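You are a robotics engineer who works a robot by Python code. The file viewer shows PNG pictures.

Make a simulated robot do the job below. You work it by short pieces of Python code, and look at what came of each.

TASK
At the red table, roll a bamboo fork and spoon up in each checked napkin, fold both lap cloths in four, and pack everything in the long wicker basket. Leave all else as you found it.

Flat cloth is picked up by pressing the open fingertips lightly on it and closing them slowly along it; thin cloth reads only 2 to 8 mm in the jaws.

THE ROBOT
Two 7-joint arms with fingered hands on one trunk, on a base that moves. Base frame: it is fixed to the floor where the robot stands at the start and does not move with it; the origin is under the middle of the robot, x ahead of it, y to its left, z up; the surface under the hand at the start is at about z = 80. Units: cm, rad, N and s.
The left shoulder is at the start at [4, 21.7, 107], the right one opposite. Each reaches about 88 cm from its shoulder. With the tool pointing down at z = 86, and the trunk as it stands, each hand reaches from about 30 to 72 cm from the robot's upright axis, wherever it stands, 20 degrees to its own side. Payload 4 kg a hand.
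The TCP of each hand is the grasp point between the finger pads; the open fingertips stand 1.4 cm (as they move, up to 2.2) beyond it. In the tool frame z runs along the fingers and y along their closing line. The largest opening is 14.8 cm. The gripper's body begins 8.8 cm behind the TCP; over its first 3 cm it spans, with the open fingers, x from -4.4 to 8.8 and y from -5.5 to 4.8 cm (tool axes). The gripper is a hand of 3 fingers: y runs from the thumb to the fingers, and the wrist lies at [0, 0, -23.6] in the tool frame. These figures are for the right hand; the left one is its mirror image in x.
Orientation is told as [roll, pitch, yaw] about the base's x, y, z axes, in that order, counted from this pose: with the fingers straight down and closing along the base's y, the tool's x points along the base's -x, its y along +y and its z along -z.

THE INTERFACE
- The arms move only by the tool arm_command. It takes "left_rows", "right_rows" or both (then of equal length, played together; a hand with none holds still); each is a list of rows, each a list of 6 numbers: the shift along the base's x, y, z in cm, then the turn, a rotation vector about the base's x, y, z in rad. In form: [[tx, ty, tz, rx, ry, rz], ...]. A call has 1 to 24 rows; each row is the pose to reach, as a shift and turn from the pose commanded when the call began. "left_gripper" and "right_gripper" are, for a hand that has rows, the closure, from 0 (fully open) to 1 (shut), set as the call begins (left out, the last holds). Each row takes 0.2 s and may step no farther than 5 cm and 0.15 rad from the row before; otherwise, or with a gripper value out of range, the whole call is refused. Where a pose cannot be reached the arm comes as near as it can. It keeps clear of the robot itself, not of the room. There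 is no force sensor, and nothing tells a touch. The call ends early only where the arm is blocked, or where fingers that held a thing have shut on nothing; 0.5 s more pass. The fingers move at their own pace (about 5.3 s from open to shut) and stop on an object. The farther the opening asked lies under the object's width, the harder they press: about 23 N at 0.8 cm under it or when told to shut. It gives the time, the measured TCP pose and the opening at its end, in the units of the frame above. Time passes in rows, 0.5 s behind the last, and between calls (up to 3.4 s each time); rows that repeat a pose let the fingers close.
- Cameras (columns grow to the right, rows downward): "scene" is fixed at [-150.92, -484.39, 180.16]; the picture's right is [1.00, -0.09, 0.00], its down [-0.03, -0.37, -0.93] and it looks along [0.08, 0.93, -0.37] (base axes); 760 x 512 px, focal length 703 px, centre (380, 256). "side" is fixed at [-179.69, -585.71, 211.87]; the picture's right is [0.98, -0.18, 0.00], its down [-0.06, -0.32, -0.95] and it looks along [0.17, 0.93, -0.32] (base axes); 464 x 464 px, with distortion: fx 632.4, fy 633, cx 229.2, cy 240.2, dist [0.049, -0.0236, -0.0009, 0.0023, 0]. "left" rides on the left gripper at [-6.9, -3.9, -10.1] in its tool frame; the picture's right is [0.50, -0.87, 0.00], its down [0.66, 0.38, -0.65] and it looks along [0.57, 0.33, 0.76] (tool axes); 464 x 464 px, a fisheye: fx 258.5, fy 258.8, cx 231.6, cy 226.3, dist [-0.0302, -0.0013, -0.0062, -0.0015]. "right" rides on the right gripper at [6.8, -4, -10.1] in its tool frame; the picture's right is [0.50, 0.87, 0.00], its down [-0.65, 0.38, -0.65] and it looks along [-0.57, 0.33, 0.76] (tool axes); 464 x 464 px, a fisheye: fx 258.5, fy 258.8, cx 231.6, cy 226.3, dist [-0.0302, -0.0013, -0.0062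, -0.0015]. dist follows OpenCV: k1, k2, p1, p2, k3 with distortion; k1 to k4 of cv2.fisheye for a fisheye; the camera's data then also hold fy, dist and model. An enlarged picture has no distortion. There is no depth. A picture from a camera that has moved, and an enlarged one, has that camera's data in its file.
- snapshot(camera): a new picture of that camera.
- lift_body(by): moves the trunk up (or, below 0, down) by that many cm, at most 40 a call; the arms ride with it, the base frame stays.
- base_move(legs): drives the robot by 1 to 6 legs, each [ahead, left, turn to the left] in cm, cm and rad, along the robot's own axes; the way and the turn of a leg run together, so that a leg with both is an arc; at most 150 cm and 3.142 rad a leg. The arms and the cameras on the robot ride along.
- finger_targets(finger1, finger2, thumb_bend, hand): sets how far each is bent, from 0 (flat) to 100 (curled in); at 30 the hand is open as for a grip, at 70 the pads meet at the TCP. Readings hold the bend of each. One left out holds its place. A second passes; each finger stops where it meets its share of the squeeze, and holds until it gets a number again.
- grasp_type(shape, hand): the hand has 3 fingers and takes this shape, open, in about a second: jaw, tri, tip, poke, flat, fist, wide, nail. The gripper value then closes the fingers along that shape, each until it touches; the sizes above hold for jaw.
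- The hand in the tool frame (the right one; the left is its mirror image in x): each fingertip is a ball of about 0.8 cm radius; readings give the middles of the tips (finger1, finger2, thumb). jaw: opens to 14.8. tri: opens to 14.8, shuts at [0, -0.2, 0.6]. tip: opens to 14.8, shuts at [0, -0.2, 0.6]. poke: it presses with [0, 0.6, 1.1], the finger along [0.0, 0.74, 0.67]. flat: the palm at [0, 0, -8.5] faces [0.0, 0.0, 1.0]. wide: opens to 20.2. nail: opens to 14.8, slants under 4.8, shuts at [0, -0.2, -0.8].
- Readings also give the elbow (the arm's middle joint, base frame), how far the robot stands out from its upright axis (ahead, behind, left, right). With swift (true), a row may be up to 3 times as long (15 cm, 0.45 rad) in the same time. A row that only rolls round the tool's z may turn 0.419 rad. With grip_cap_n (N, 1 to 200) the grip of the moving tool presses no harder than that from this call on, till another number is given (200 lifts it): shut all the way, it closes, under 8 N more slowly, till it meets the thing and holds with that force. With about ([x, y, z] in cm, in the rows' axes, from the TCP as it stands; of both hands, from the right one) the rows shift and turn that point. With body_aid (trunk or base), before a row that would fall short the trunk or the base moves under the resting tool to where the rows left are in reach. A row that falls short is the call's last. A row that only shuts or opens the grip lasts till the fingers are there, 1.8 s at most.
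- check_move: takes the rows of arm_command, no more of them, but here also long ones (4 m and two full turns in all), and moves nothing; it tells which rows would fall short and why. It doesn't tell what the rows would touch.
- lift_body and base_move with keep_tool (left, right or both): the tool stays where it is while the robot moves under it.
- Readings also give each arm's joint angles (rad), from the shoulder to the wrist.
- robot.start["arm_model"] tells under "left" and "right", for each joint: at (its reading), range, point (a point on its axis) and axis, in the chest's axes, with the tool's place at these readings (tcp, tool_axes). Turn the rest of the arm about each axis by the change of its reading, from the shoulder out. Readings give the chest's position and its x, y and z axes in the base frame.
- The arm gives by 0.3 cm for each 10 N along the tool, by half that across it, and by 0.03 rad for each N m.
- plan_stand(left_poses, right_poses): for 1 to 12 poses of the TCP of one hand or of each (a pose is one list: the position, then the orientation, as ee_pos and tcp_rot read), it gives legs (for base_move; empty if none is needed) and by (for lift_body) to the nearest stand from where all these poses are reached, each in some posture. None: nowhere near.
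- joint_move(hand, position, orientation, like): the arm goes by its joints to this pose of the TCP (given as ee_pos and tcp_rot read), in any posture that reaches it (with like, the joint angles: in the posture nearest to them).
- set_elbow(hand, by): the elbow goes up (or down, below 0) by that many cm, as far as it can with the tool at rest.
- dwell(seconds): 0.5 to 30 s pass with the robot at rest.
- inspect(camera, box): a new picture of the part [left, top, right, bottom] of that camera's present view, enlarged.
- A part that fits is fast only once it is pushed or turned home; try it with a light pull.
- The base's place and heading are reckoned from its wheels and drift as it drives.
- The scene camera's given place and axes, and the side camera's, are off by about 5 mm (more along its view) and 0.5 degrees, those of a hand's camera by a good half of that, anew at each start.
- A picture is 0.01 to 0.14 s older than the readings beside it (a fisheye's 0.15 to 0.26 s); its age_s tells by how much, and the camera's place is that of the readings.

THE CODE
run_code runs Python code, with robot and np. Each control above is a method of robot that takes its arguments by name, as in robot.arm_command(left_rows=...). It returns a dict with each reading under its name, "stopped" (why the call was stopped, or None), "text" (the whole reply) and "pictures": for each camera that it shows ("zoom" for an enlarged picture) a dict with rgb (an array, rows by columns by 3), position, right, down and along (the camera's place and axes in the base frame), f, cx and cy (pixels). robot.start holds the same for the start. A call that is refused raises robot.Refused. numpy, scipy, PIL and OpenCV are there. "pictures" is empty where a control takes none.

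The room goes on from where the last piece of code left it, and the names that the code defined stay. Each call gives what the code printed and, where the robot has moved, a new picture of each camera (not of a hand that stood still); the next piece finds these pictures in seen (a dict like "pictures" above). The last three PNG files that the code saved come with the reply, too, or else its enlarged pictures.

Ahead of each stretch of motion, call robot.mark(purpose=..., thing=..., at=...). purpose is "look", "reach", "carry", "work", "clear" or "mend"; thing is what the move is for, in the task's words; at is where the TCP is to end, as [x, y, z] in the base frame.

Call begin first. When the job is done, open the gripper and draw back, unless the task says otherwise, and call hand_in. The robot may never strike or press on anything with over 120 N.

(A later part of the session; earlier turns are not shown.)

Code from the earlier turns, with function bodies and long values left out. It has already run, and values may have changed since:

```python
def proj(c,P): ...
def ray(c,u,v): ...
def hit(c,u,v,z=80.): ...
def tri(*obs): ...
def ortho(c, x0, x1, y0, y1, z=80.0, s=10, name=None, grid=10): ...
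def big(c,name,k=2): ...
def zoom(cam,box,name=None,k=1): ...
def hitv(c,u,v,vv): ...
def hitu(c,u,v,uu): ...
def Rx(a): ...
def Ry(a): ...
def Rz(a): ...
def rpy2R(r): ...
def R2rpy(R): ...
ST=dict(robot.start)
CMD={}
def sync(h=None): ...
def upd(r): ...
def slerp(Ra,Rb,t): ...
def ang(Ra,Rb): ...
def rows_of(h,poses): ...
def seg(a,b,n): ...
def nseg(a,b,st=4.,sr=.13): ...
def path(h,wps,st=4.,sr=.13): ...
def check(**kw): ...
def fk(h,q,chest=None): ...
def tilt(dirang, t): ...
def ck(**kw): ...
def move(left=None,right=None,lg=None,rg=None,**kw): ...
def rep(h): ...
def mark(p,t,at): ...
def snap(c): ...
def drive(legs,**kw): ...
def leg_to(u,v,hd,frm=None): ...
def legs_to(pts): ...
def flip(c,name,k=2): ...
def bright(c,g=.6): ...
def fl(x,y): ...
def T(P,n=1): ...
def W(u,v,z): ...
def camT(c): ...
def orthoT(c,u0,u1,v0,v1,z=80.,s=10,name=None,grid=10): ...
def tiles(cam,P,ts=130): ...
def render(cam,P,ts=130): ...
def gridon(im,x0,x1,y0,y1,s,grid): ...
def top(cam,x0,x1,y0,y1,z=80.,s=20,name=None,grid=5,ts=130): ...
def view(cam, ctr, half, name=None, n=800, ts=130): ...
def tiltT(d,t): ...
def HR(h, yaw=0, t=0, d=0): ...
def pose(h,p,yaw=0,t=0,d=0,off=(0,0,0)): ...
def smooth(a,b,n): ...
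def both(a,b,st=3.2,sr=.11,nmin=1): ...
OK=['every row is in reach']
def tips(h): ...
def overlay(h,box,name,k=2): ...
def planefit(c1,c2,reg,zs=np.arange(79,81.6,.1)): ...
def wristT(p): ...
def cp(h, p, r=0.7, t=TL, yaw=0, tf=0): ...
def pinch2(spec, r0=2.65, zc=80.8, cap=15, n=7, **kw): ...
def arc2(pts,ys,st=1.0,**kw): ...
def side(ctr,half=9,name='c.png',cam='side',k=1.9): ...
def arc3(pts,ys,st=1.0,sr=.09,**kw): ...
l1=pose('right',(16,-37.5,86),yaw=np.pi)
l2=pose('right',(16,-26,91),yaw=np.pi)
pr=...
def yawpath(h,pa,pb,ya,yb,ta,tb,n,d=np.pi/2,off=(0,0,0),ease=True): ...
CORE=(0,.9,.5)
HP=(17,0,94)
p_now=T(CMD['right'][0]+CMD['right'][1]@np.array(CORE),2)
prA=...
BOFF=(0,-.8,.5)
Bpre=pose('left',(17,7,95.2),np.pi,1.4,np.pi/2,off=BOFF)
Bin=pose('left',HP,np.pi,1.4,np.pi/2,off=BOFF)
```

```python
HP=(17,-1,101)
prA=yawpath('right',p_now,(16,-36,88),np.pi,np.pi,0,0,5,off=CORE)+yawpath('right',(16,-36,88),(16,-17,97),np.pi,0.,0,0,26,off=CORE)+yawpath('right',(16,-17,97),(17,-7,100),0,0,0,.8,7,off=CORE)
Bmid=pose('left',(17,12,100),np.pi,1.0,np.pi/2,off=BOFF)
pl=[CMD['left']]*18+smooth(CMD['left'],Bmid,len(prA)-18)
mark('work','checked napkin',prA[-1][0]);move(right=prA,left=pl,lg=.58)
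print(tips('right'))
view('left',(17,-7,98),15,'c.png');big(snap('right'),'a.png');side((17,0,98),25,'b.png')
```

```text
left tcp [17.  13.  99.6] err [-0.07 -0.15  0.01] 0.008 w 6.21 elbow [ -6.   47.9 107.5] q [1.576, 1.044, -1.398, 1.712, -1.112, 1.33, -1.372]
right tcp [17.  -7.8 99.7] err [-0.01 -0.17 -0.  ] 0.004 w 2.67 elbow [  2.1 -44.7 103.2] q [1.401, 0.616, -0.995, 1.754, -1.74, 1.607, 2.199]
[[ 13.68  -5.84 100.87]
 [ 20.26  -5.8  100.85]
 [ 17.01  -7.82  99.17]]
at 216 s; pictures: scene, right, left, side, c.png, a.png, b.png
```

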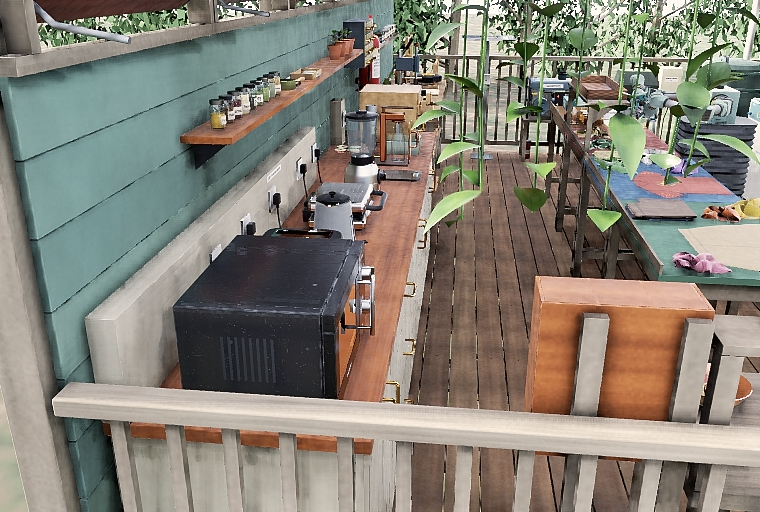

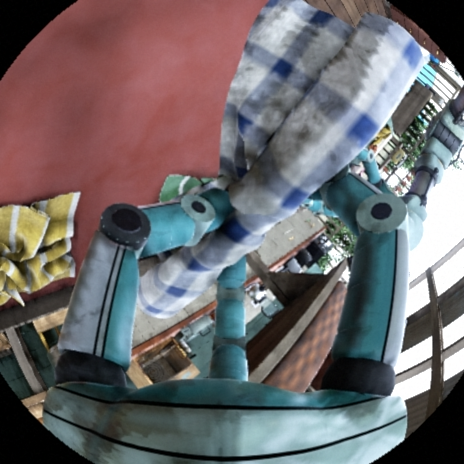

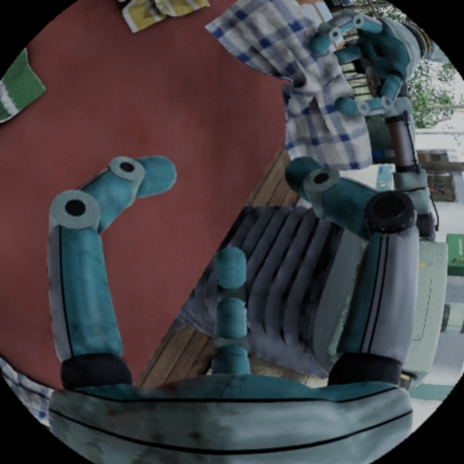

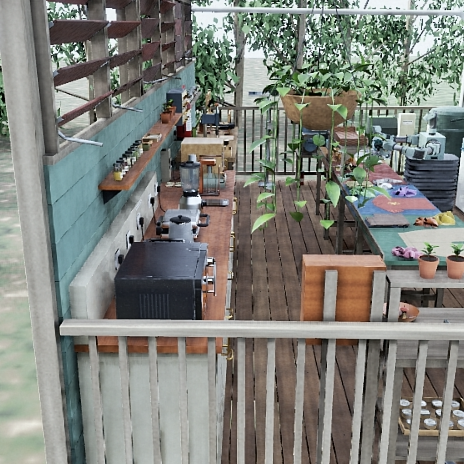

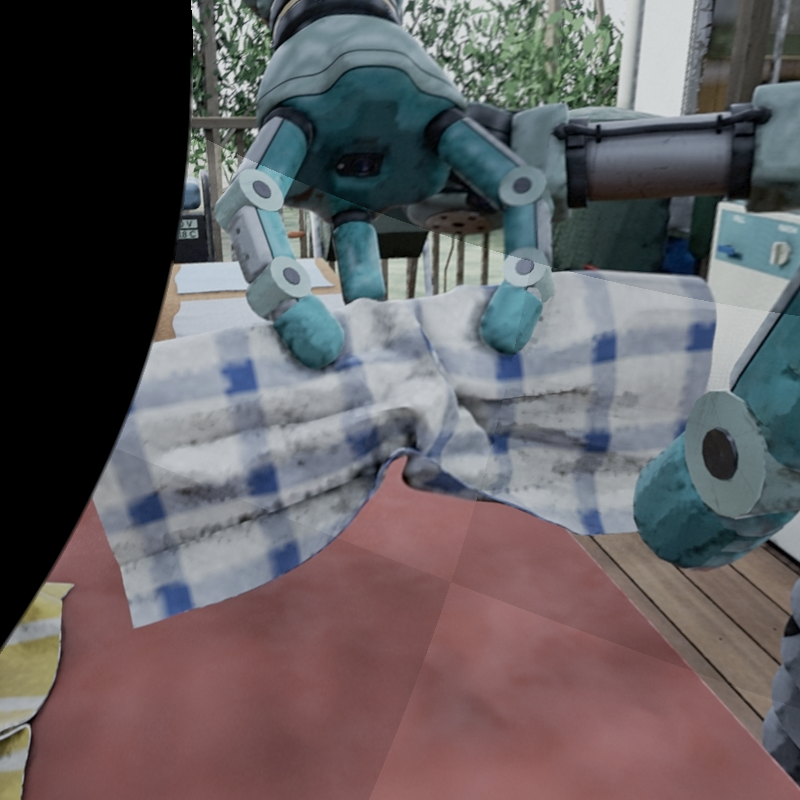

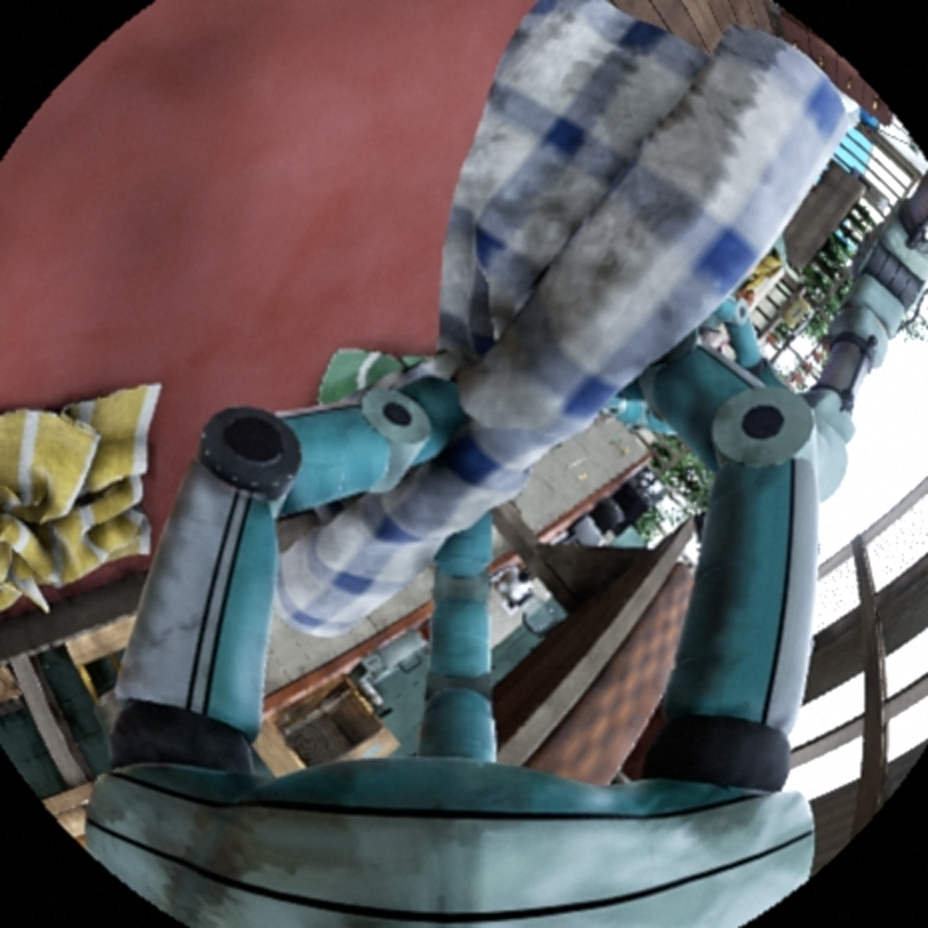

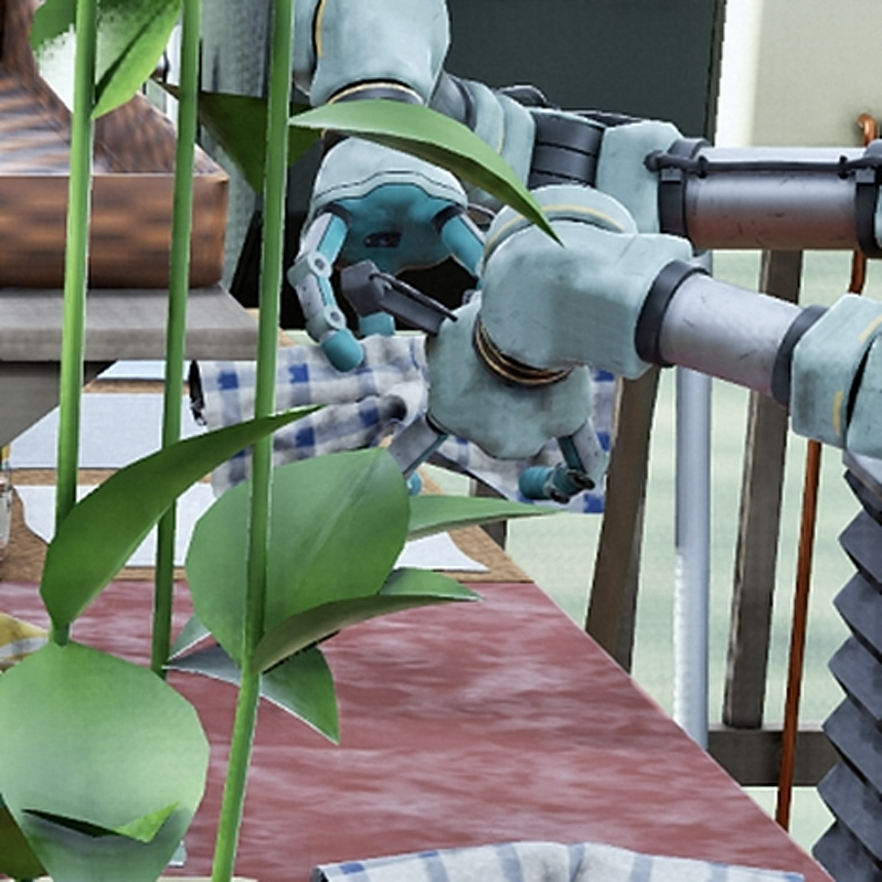

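```python
HP=(17,-2,105)
prA=yawpath('right',(17,-7,100),HP,0,0,.8,1.5,8,off=CORE)
Bpre=pose('left',(17,4.5,105.8),np.pi,1.45,np.pi/2,off=BOFF)
pl=smooth(CMD['left'],Bpre,8);c_=ck(right=prA,left=pl);print(c_)
if c_==OK:
    mark('work','checked napkin',prA[-1][0]);move(right=prA,left=pl)
    print(tips('right'),tips('left'))
    VL=view('left',(17,-2,104),10,'c.png');VR=view('right',(17,-1,104),10,'a.png');side((17,0,104),18,'b.png')
```

```text
['every row is in reach']
left tcp [ 17.    5.2 105.1] err [-0.05 -0.1  -0.01] 0.005 w 6.21 elbow [ -4.2  46.2 102.7] q [1.339, 0.962, -1.196, 1.782, -0.723, 0.969, -1.422]
right tcp [ 17.   -2.4 104.2] err [-0.04 -0.15  0.04] 0.004 w 2.67 elbow [ -0.3 -41.4  90.3] q [0.969, 0.494, -0.627, 1.791, -1.466, 1.162, 2.14]
[[ 13.68  -1.64 106.2 ]
 [ 20.31  -1.58 106.34]
 [ 17.04  -2.18 103.84]] [[ 20.39   4.79 102.94]
 [ 13.6    4.88 103.03]
 [ 17.04   4.15 108.82]]
at 220 s; pictures: scene, right, left, side, c.png, a.png, b.png
```

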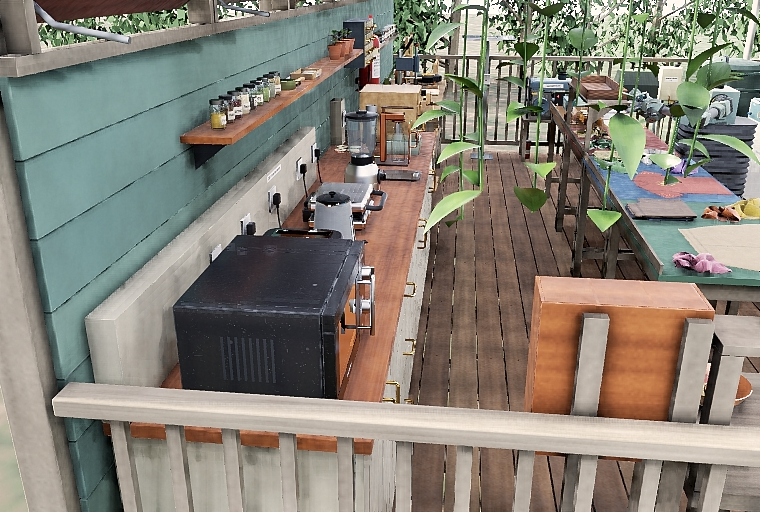

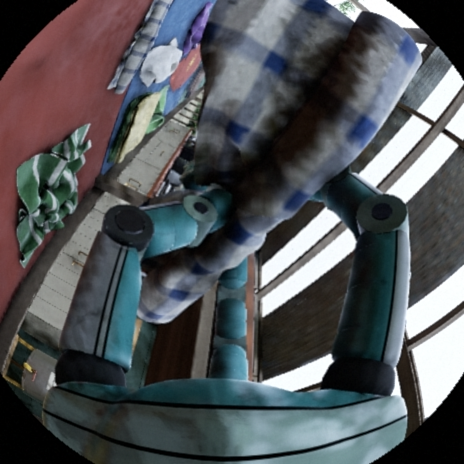

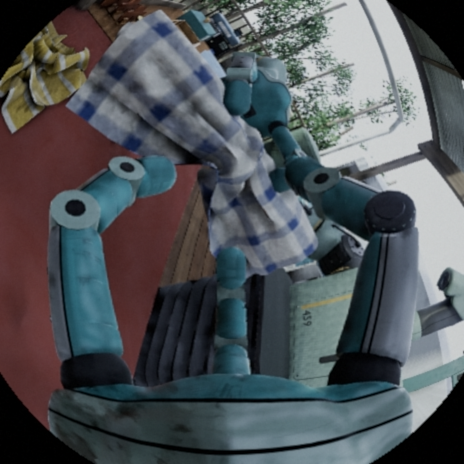

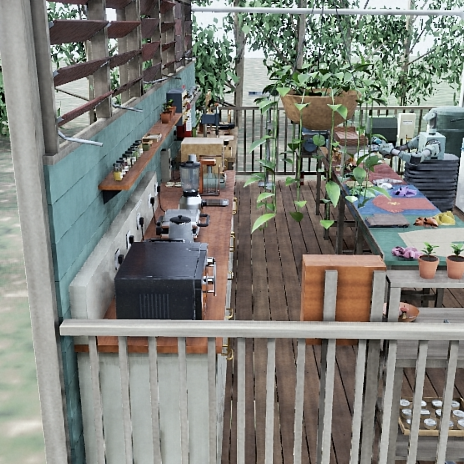

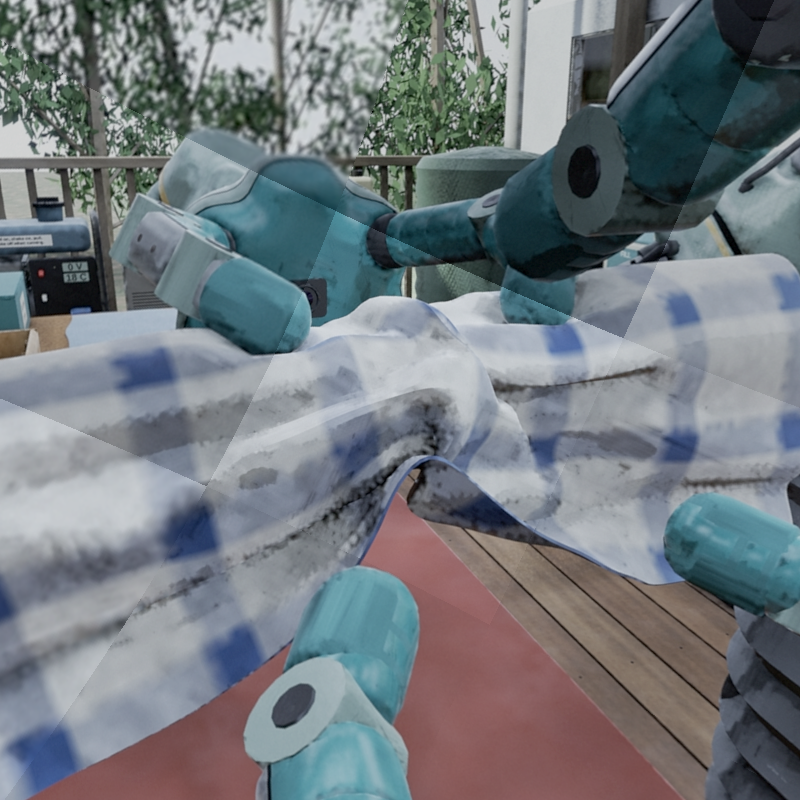

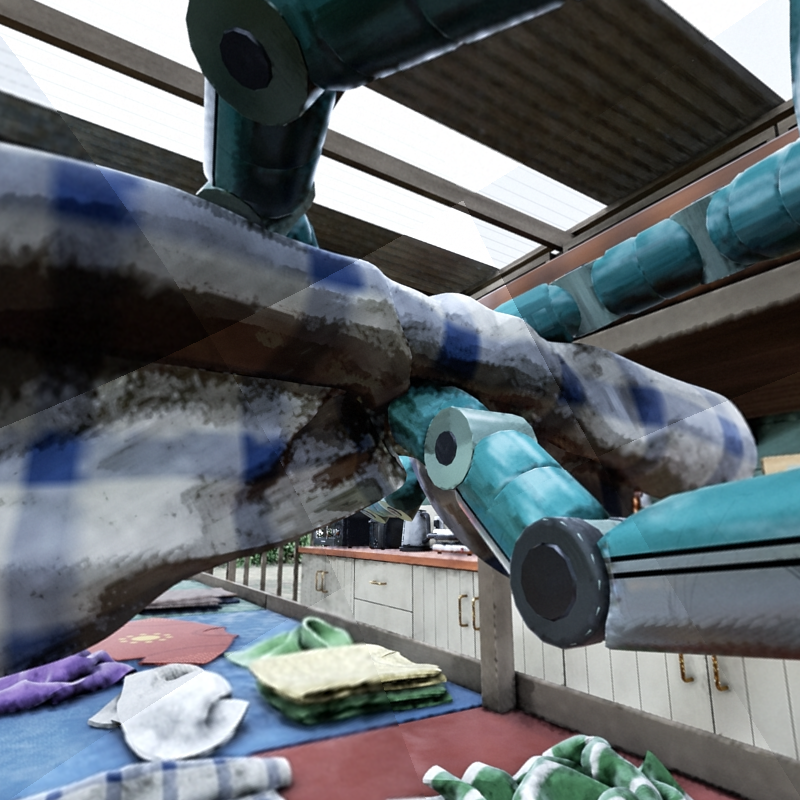

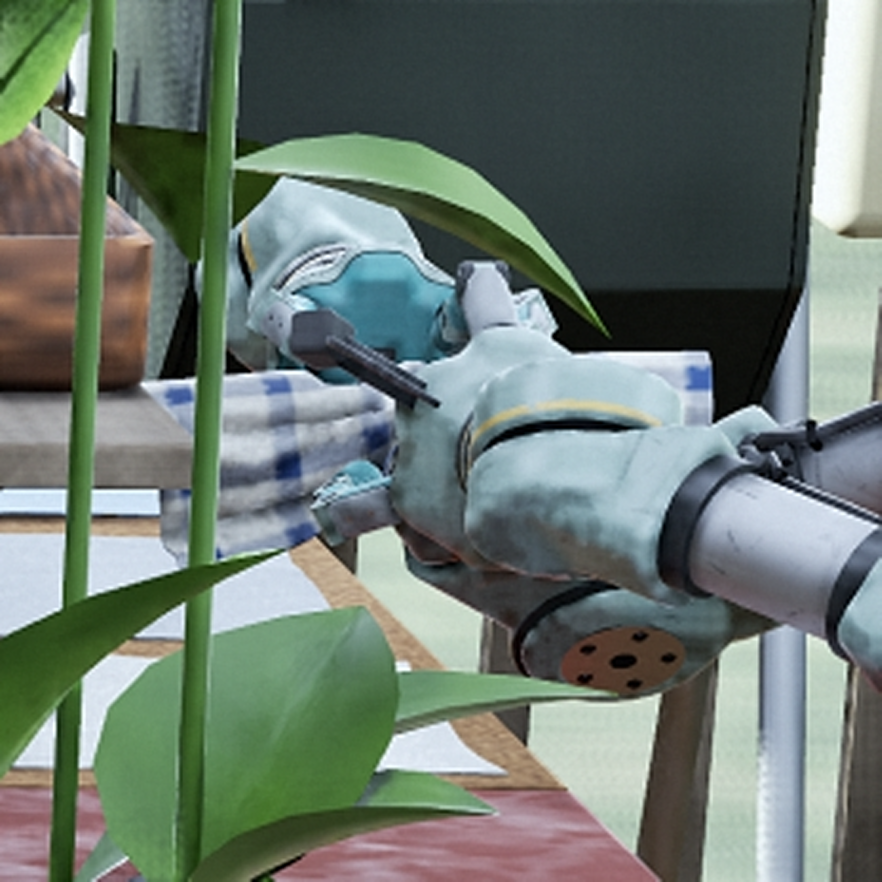

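```python
Bin=pose('left',(17,-2.2,105),np.pi,1.45,np.pi/2,off=BOFF);Bup=pose('left',(17,-2.3,105.7),np.pi,1.45,np.pi/2,off=BOFF)
pl=path('left',[(*Bin,1.2),(*Bup,.4)]);c_=ck(left=pl);print(c_)
if c_==OK:
    mark('reach','checked napkin',Bup[0]);move(left=pl);print(tips('right'),tips('left'))
    VL=view('left',(17,-2,104),7,'c.png');VR=view('right',(17,-1,104),7,'a.png')
```

```text
['every row is in reach']
left tcp [ 17.   -1.6 104.9] err [-0.06 -0.07 -0.05] 0.008 w 6.21 elbow [ -0.7  42.9 103. ] q [1.393, 0.836, -1.276, 1.826, -0.742, 0.768, -1.281]
[[ 13.71  -1.69 106.34]
 [ 20.29  -1.68 106.46]
 [ 17.    -2.07 103.83]] [[ 20.41  -2.03 102.8 ]
 [ 13.62  -1.94 102.9 ]
 [ 17.07  -2.68 108.68]]
at 223 s; pictures: scene, left, side, c.png, a.png
```

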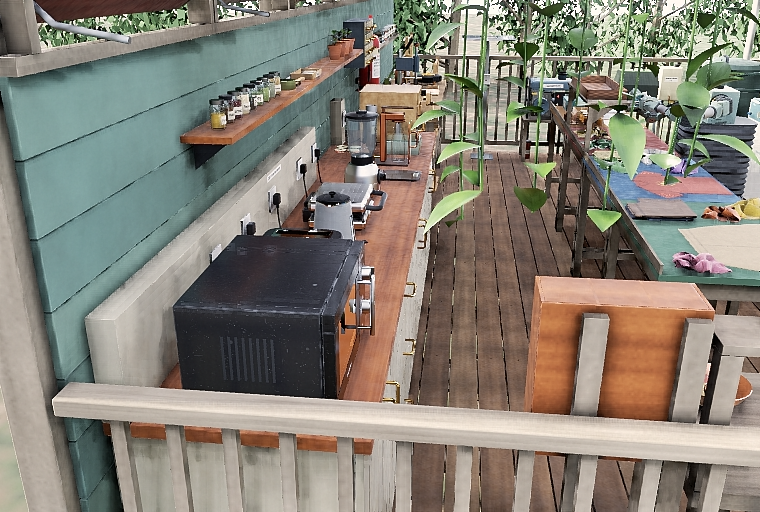

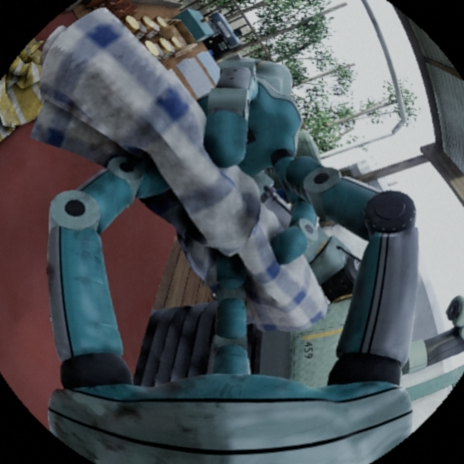

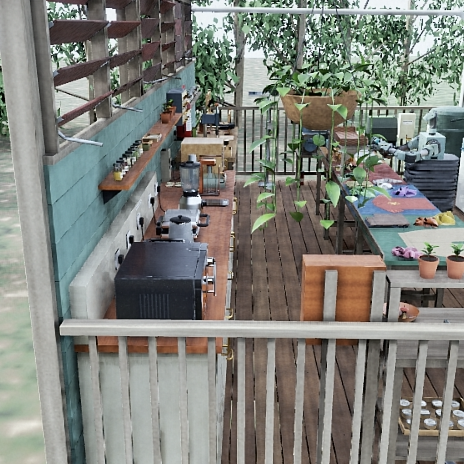

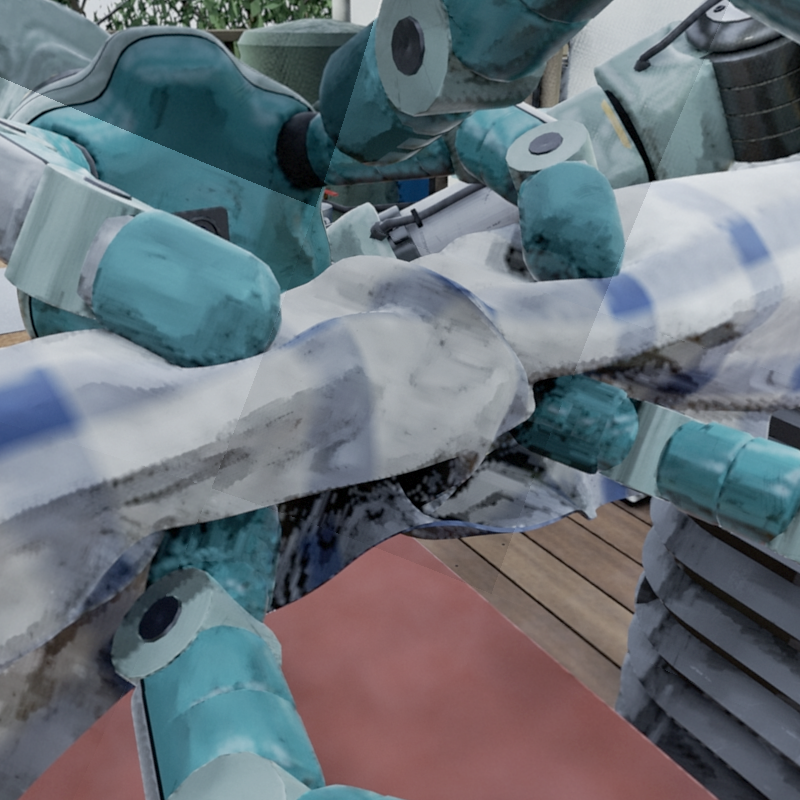

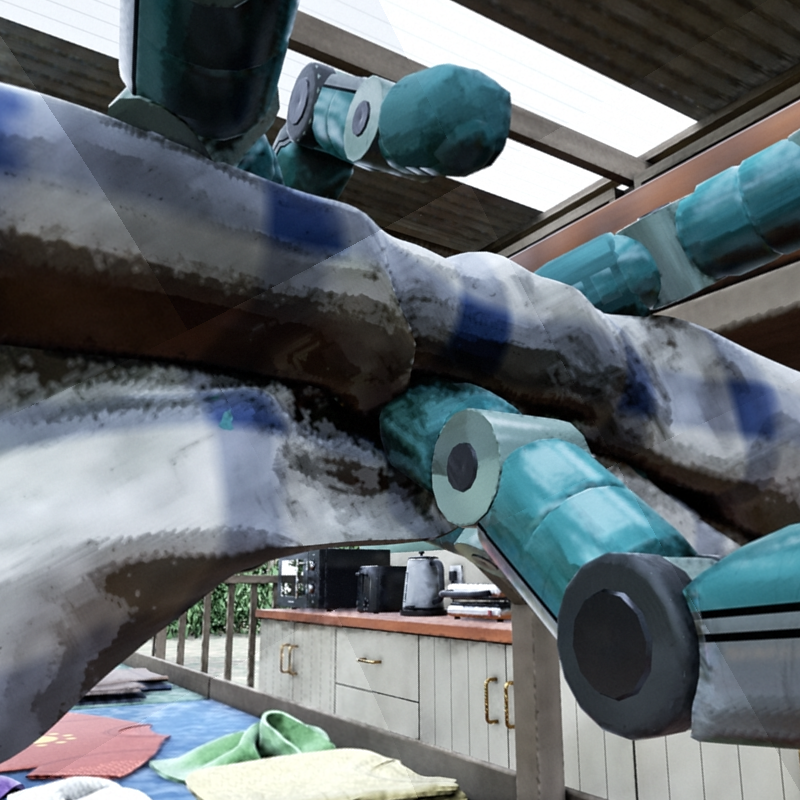

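```python
mark('reach','checked napkin',CMD['left'][0])
r=upd(robot.finger_targets(finger1=56,finger2=56,thumb_bend=76,hand='left'));print(tips('left'),ST['left_bend'],tips('right'))
r=upd(robot.dwell(seconds=.8));print(tips('left'),ST['left_bend'],tips('right'))
VL=view('left',(17,-2,104),7,'c.png')
```

```text
[[ 20.02  -1.92 103.05]
 [ 14.07  -1.95 103.18]
 [ 17.06  -2.31 106.13]] [55.0, 56.0, 67.0] [[ 13.66  -1.73 106.19]
 [ 20.33  -1.64 106.24]
 [ 16.99  -2.13 103.66]]
[[ 20.04  -1.88 103.12]
 [ 14.16  -1.96 103.37]
 [ 17.13  -2.1  105.63]] [55.0, 56.0, 70.0] [[ 13.76  -1.74 105.89]
 [ 20.38  -1.69 106.08]
 [ 17.07  -1.91 103.7 ]]
at 229 s; pictures: scene, left, side, c.png
```

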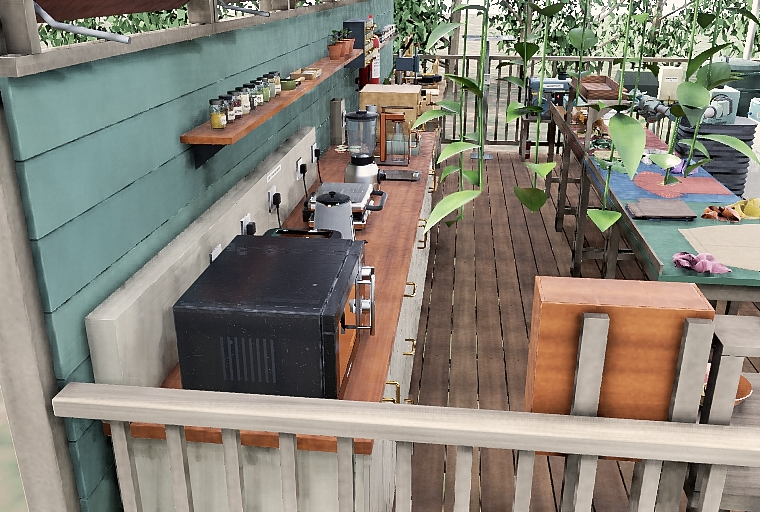

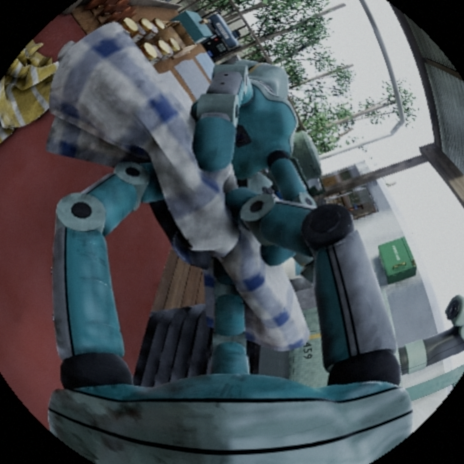

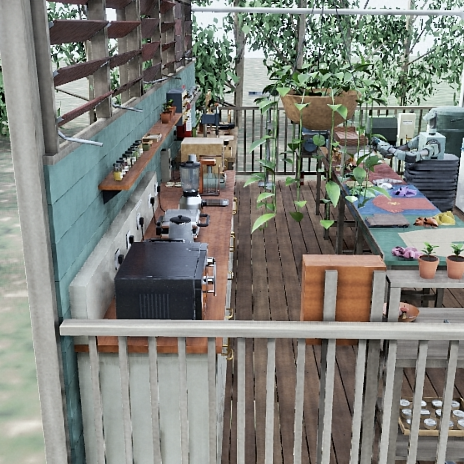

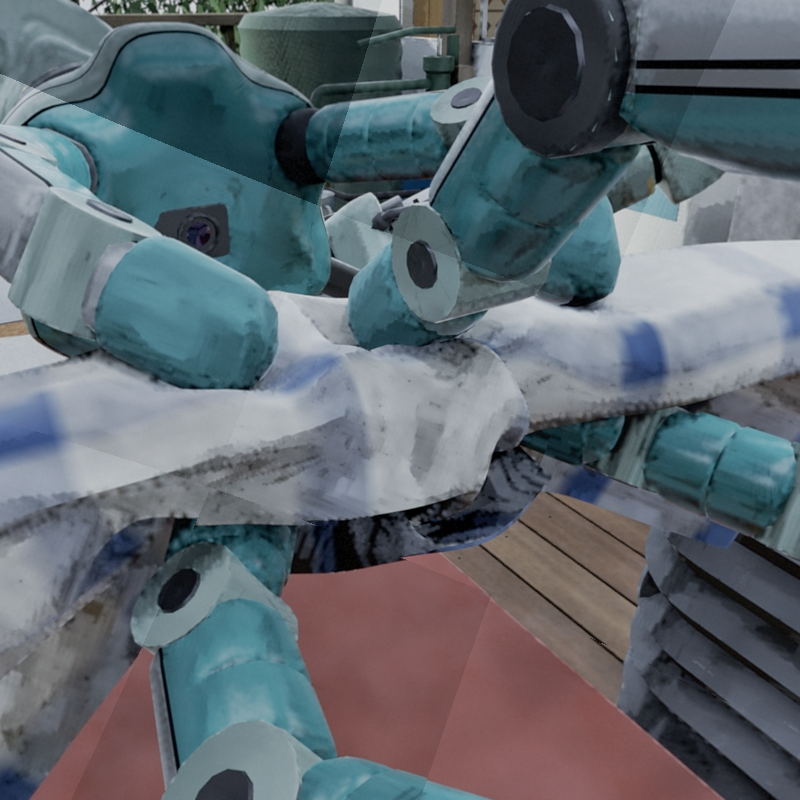

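```python
mark('clear','checked napkin',W(17,-10,106))
move(right=[CMD['right']]*8,rg=.44);print(tips('left'),ST['left_bend'])
Ab=pose('right',(17,-9,106),0,1.45,np.pi/2,off=CORE)
move(right=path('right',[(*Ab,1.5)]));print(tips('left'))
VR=view('right',(17,-2,104),12,'a.png');VL=view('left',(17,-2,104),12,'c.png')
```

```text
right tcp [ 17.   -2.5 104.1] err [-0.02 -0.1   0.  ] 0.005 w 8.32 elbow [ -0.3 -41.4  90.2] q [0.97, 0.496, -0.627, 1.791, -1.466, 1.164, 2.14]
[[ 19.98  -1.91 102.81]
 [ 14.01  -1.97 102.85]
 [ 17.01  -1.97 105.19]] [54.0, 55.0, 72.0]
right tcp [ 17.   -9.5 105.2] err [ 0.02 -0.11  0.02] 0.001 w 8.32 elbow [ -2.3 -46.   92.4] q [0.991, 0.637, -0.572, 1.763, -1.372, 1.3, 2.039]
[[ 19.98  -1.93 102.81]
 [ 14.01  -1.99 102.85]
 [ 17.    -2.   105.19]]
at 232 s; pictures: scene, right, side, a.png, c.png
```

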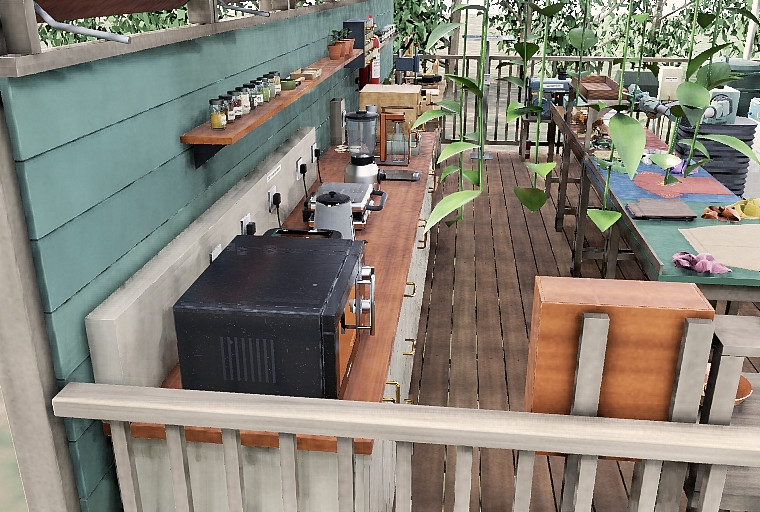

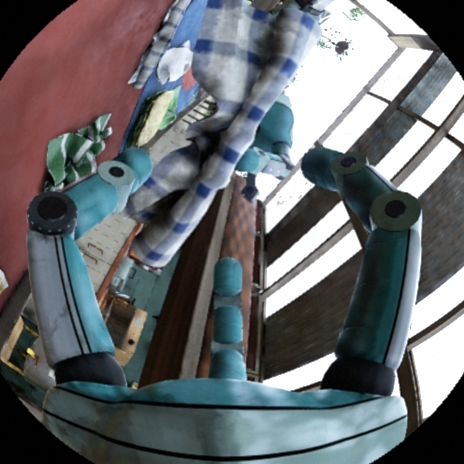

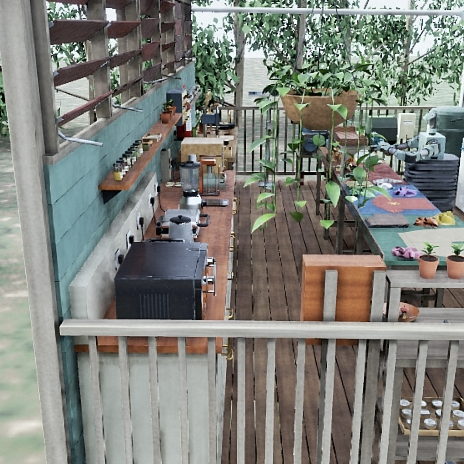

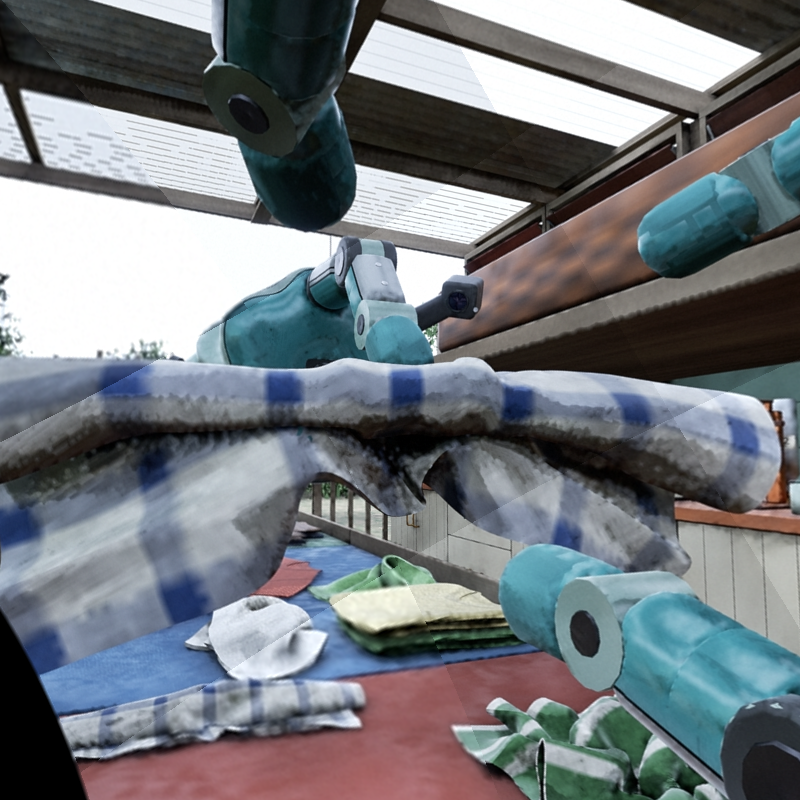

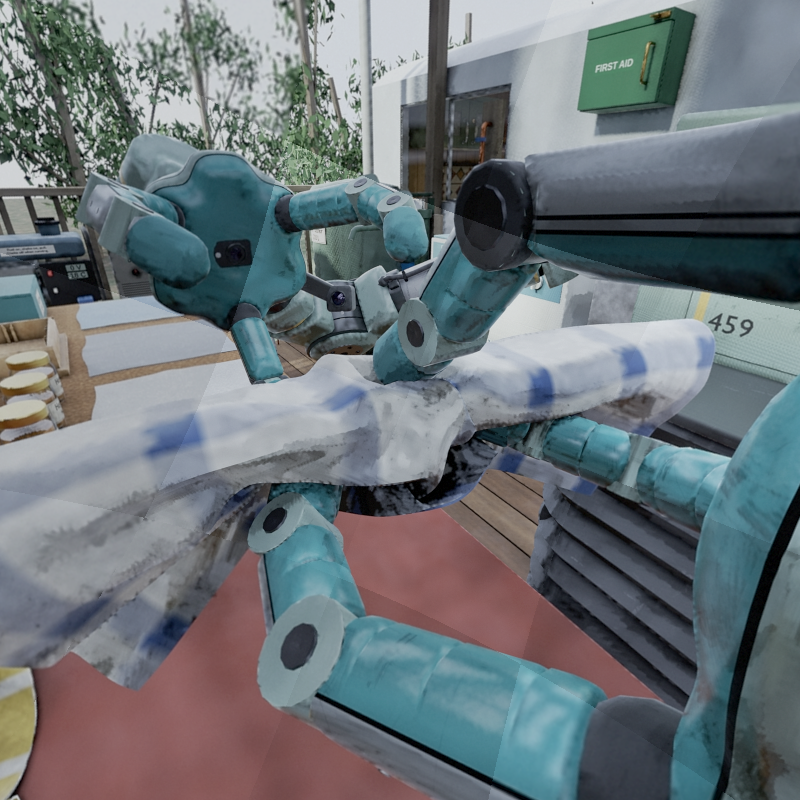

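```python
CB=(0,1.0,.5)
p_now=T(CMD['left'][0]+CMD['left'][1]@np.array(CB),2);print(p_now)
pl=yawpath('left',p_now,(16,24,92),np.pi,np.pi,1.45,-.2,17,off=CB)+yawpath('left',(16,24,92),(16,27,86),np.pi,np.pi,-.2,-.55,5,off=CB,ease=False)+yawpath('left',(16,27,86),(16,29.8,82.5),np.pi,np.pi,-.55,-.55,5,off=CB)
pr=yawpath('right',(17,-9,106),(17,-12,106),0,np.pi,1.45,1.3,27,off=CORE)
c_=ck(left=pl[2::3],right=pr[2::3]);print(c_)
if c_==OK:
    mark('work','checked napkin',pl[-1][0]);move(left=pl,right=pr,rg=.58);print(tips('left'))
    top('left',0,32,20,46,z=81.5,s=28,name='a.png',grid=2);side((16,30,83),16,'b.png');view('right',(16,30,83),16,'c.png')
```

```text
[ 17.    -2.08 103.91]
['every row is in reach']
left tcp [16.  28.8 82.4] err [-0.   -0.07 -0.01] 0.005 w 2.38 elbow [  2.7  36.8 116.4] q [1.943, 0.613, -2.281, 1.866, -2.211, 1.859, -0.972]
right tcp [ 17.  -12.1 107. ] err [ 0.02 -0.1   0.03] 0.004 w 6.13 elbow [ -1.3 -46.7  95.7] q [1.098, 0.658, -0.543, 1.731, -1.506, 1.515, -1.07]
[[18.96 30.84 82.99]
 [12.99 30.82 82.93]
 [15.99 28.7  81.95]]
at 239 s; pictures: scene, right, left, side, a.png, b.png, c.png
```

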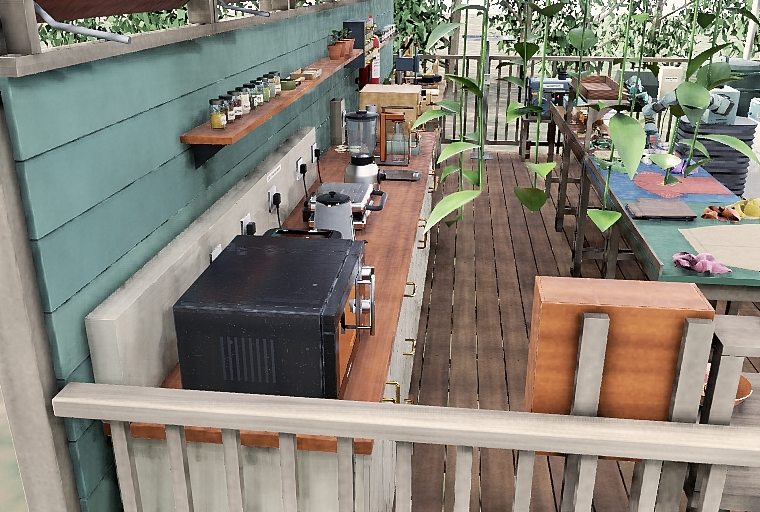

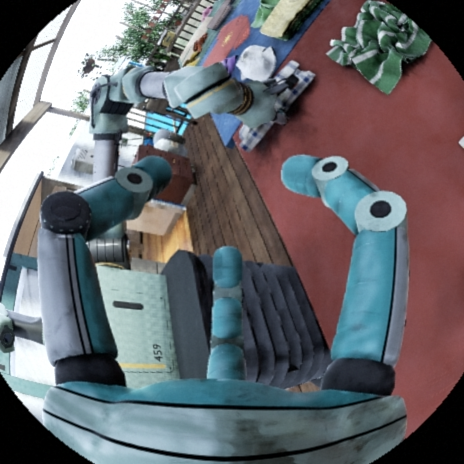

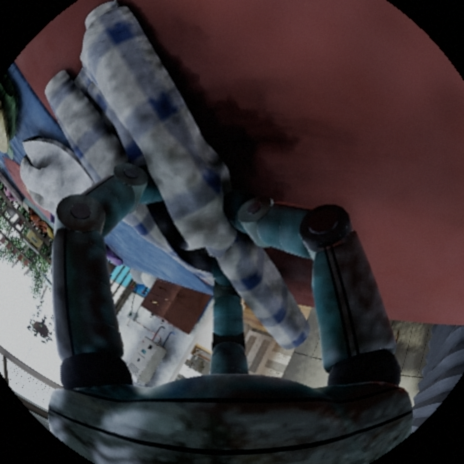

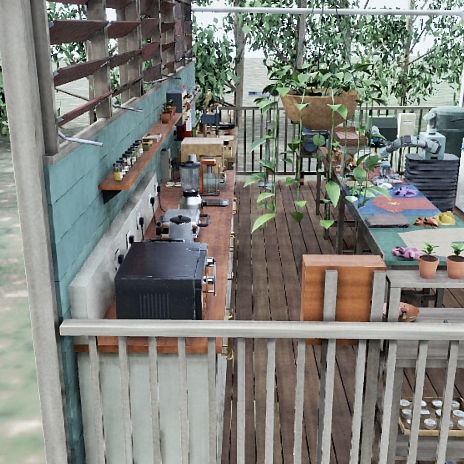

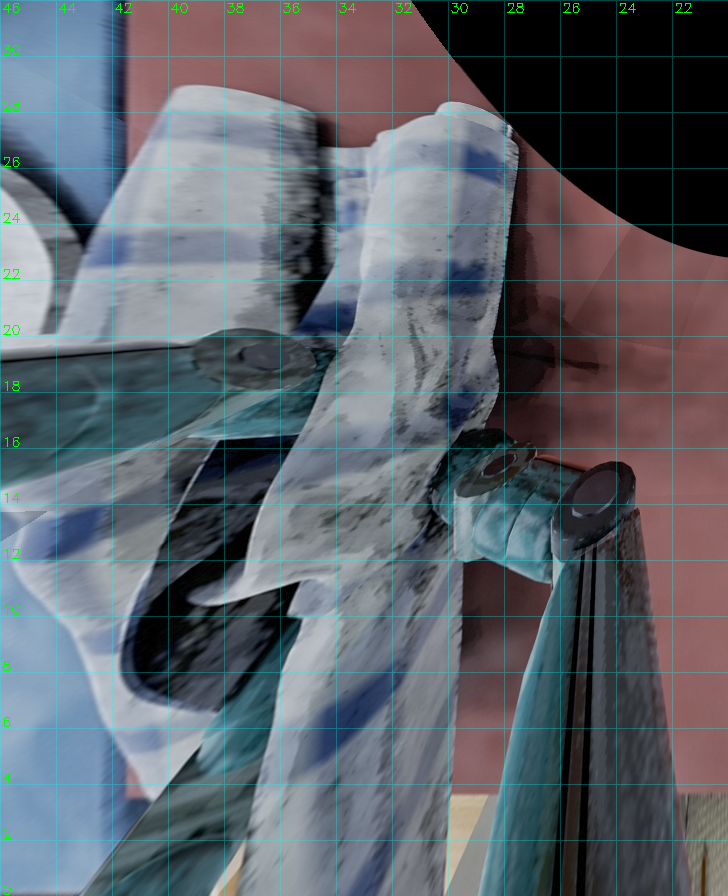

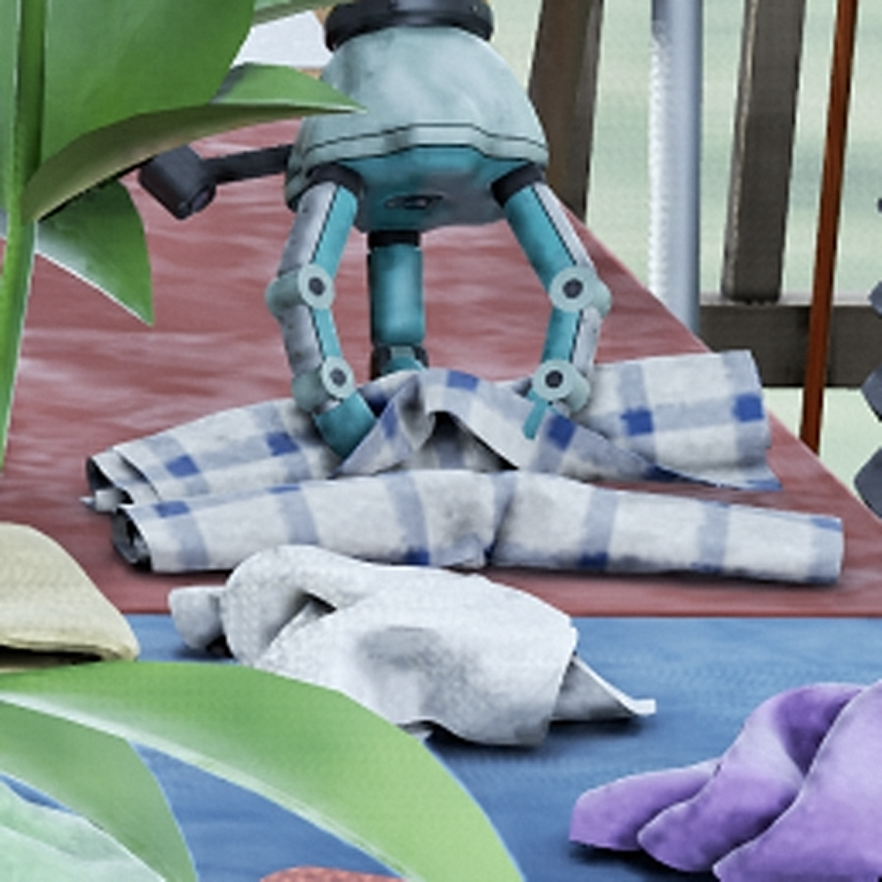

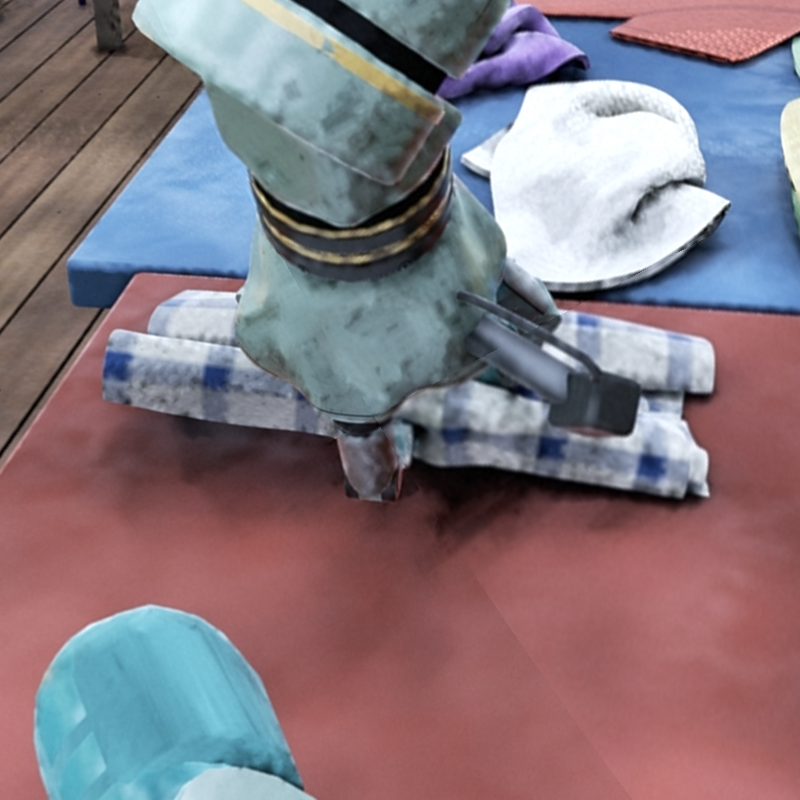

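```python
e1=pose('left',(16,29.2,82.7),np.pi,-.55,np.pi/2,off=CB);e2=pose('left',(16,27.8,83.8),np.pi,-.55,np.pi/2,off=CB);e3=pose('left',(16,27.5,90),np.pi,-.1,np.pi/2,off=CB)
pl=seg(CMD['left'],e1,4)+seg(e1,e2,6)+seg(e2,e3,6)
mark('clear','checked napkin',e3[0]);move(left=pl,lg=.55)
top('left',0,32,20,46,z=81.5,s=28,name='a.png',grid=2);side((16,30,83),16,'b.png');view('right',(16,30,83),16,'c.png')
```

```text
left tcp [16.  26.6 90.4] err [-0.01 -0.12 -0.02] 0.005 w 6.62 elbow [ -3.7  44.  117.8] q [2.063, 0.866, -2.056, 1.838, -1.906, 1.78, -1.225]
at 243 s; pictures: scene, left, side, a.png, b.png, c.png
```

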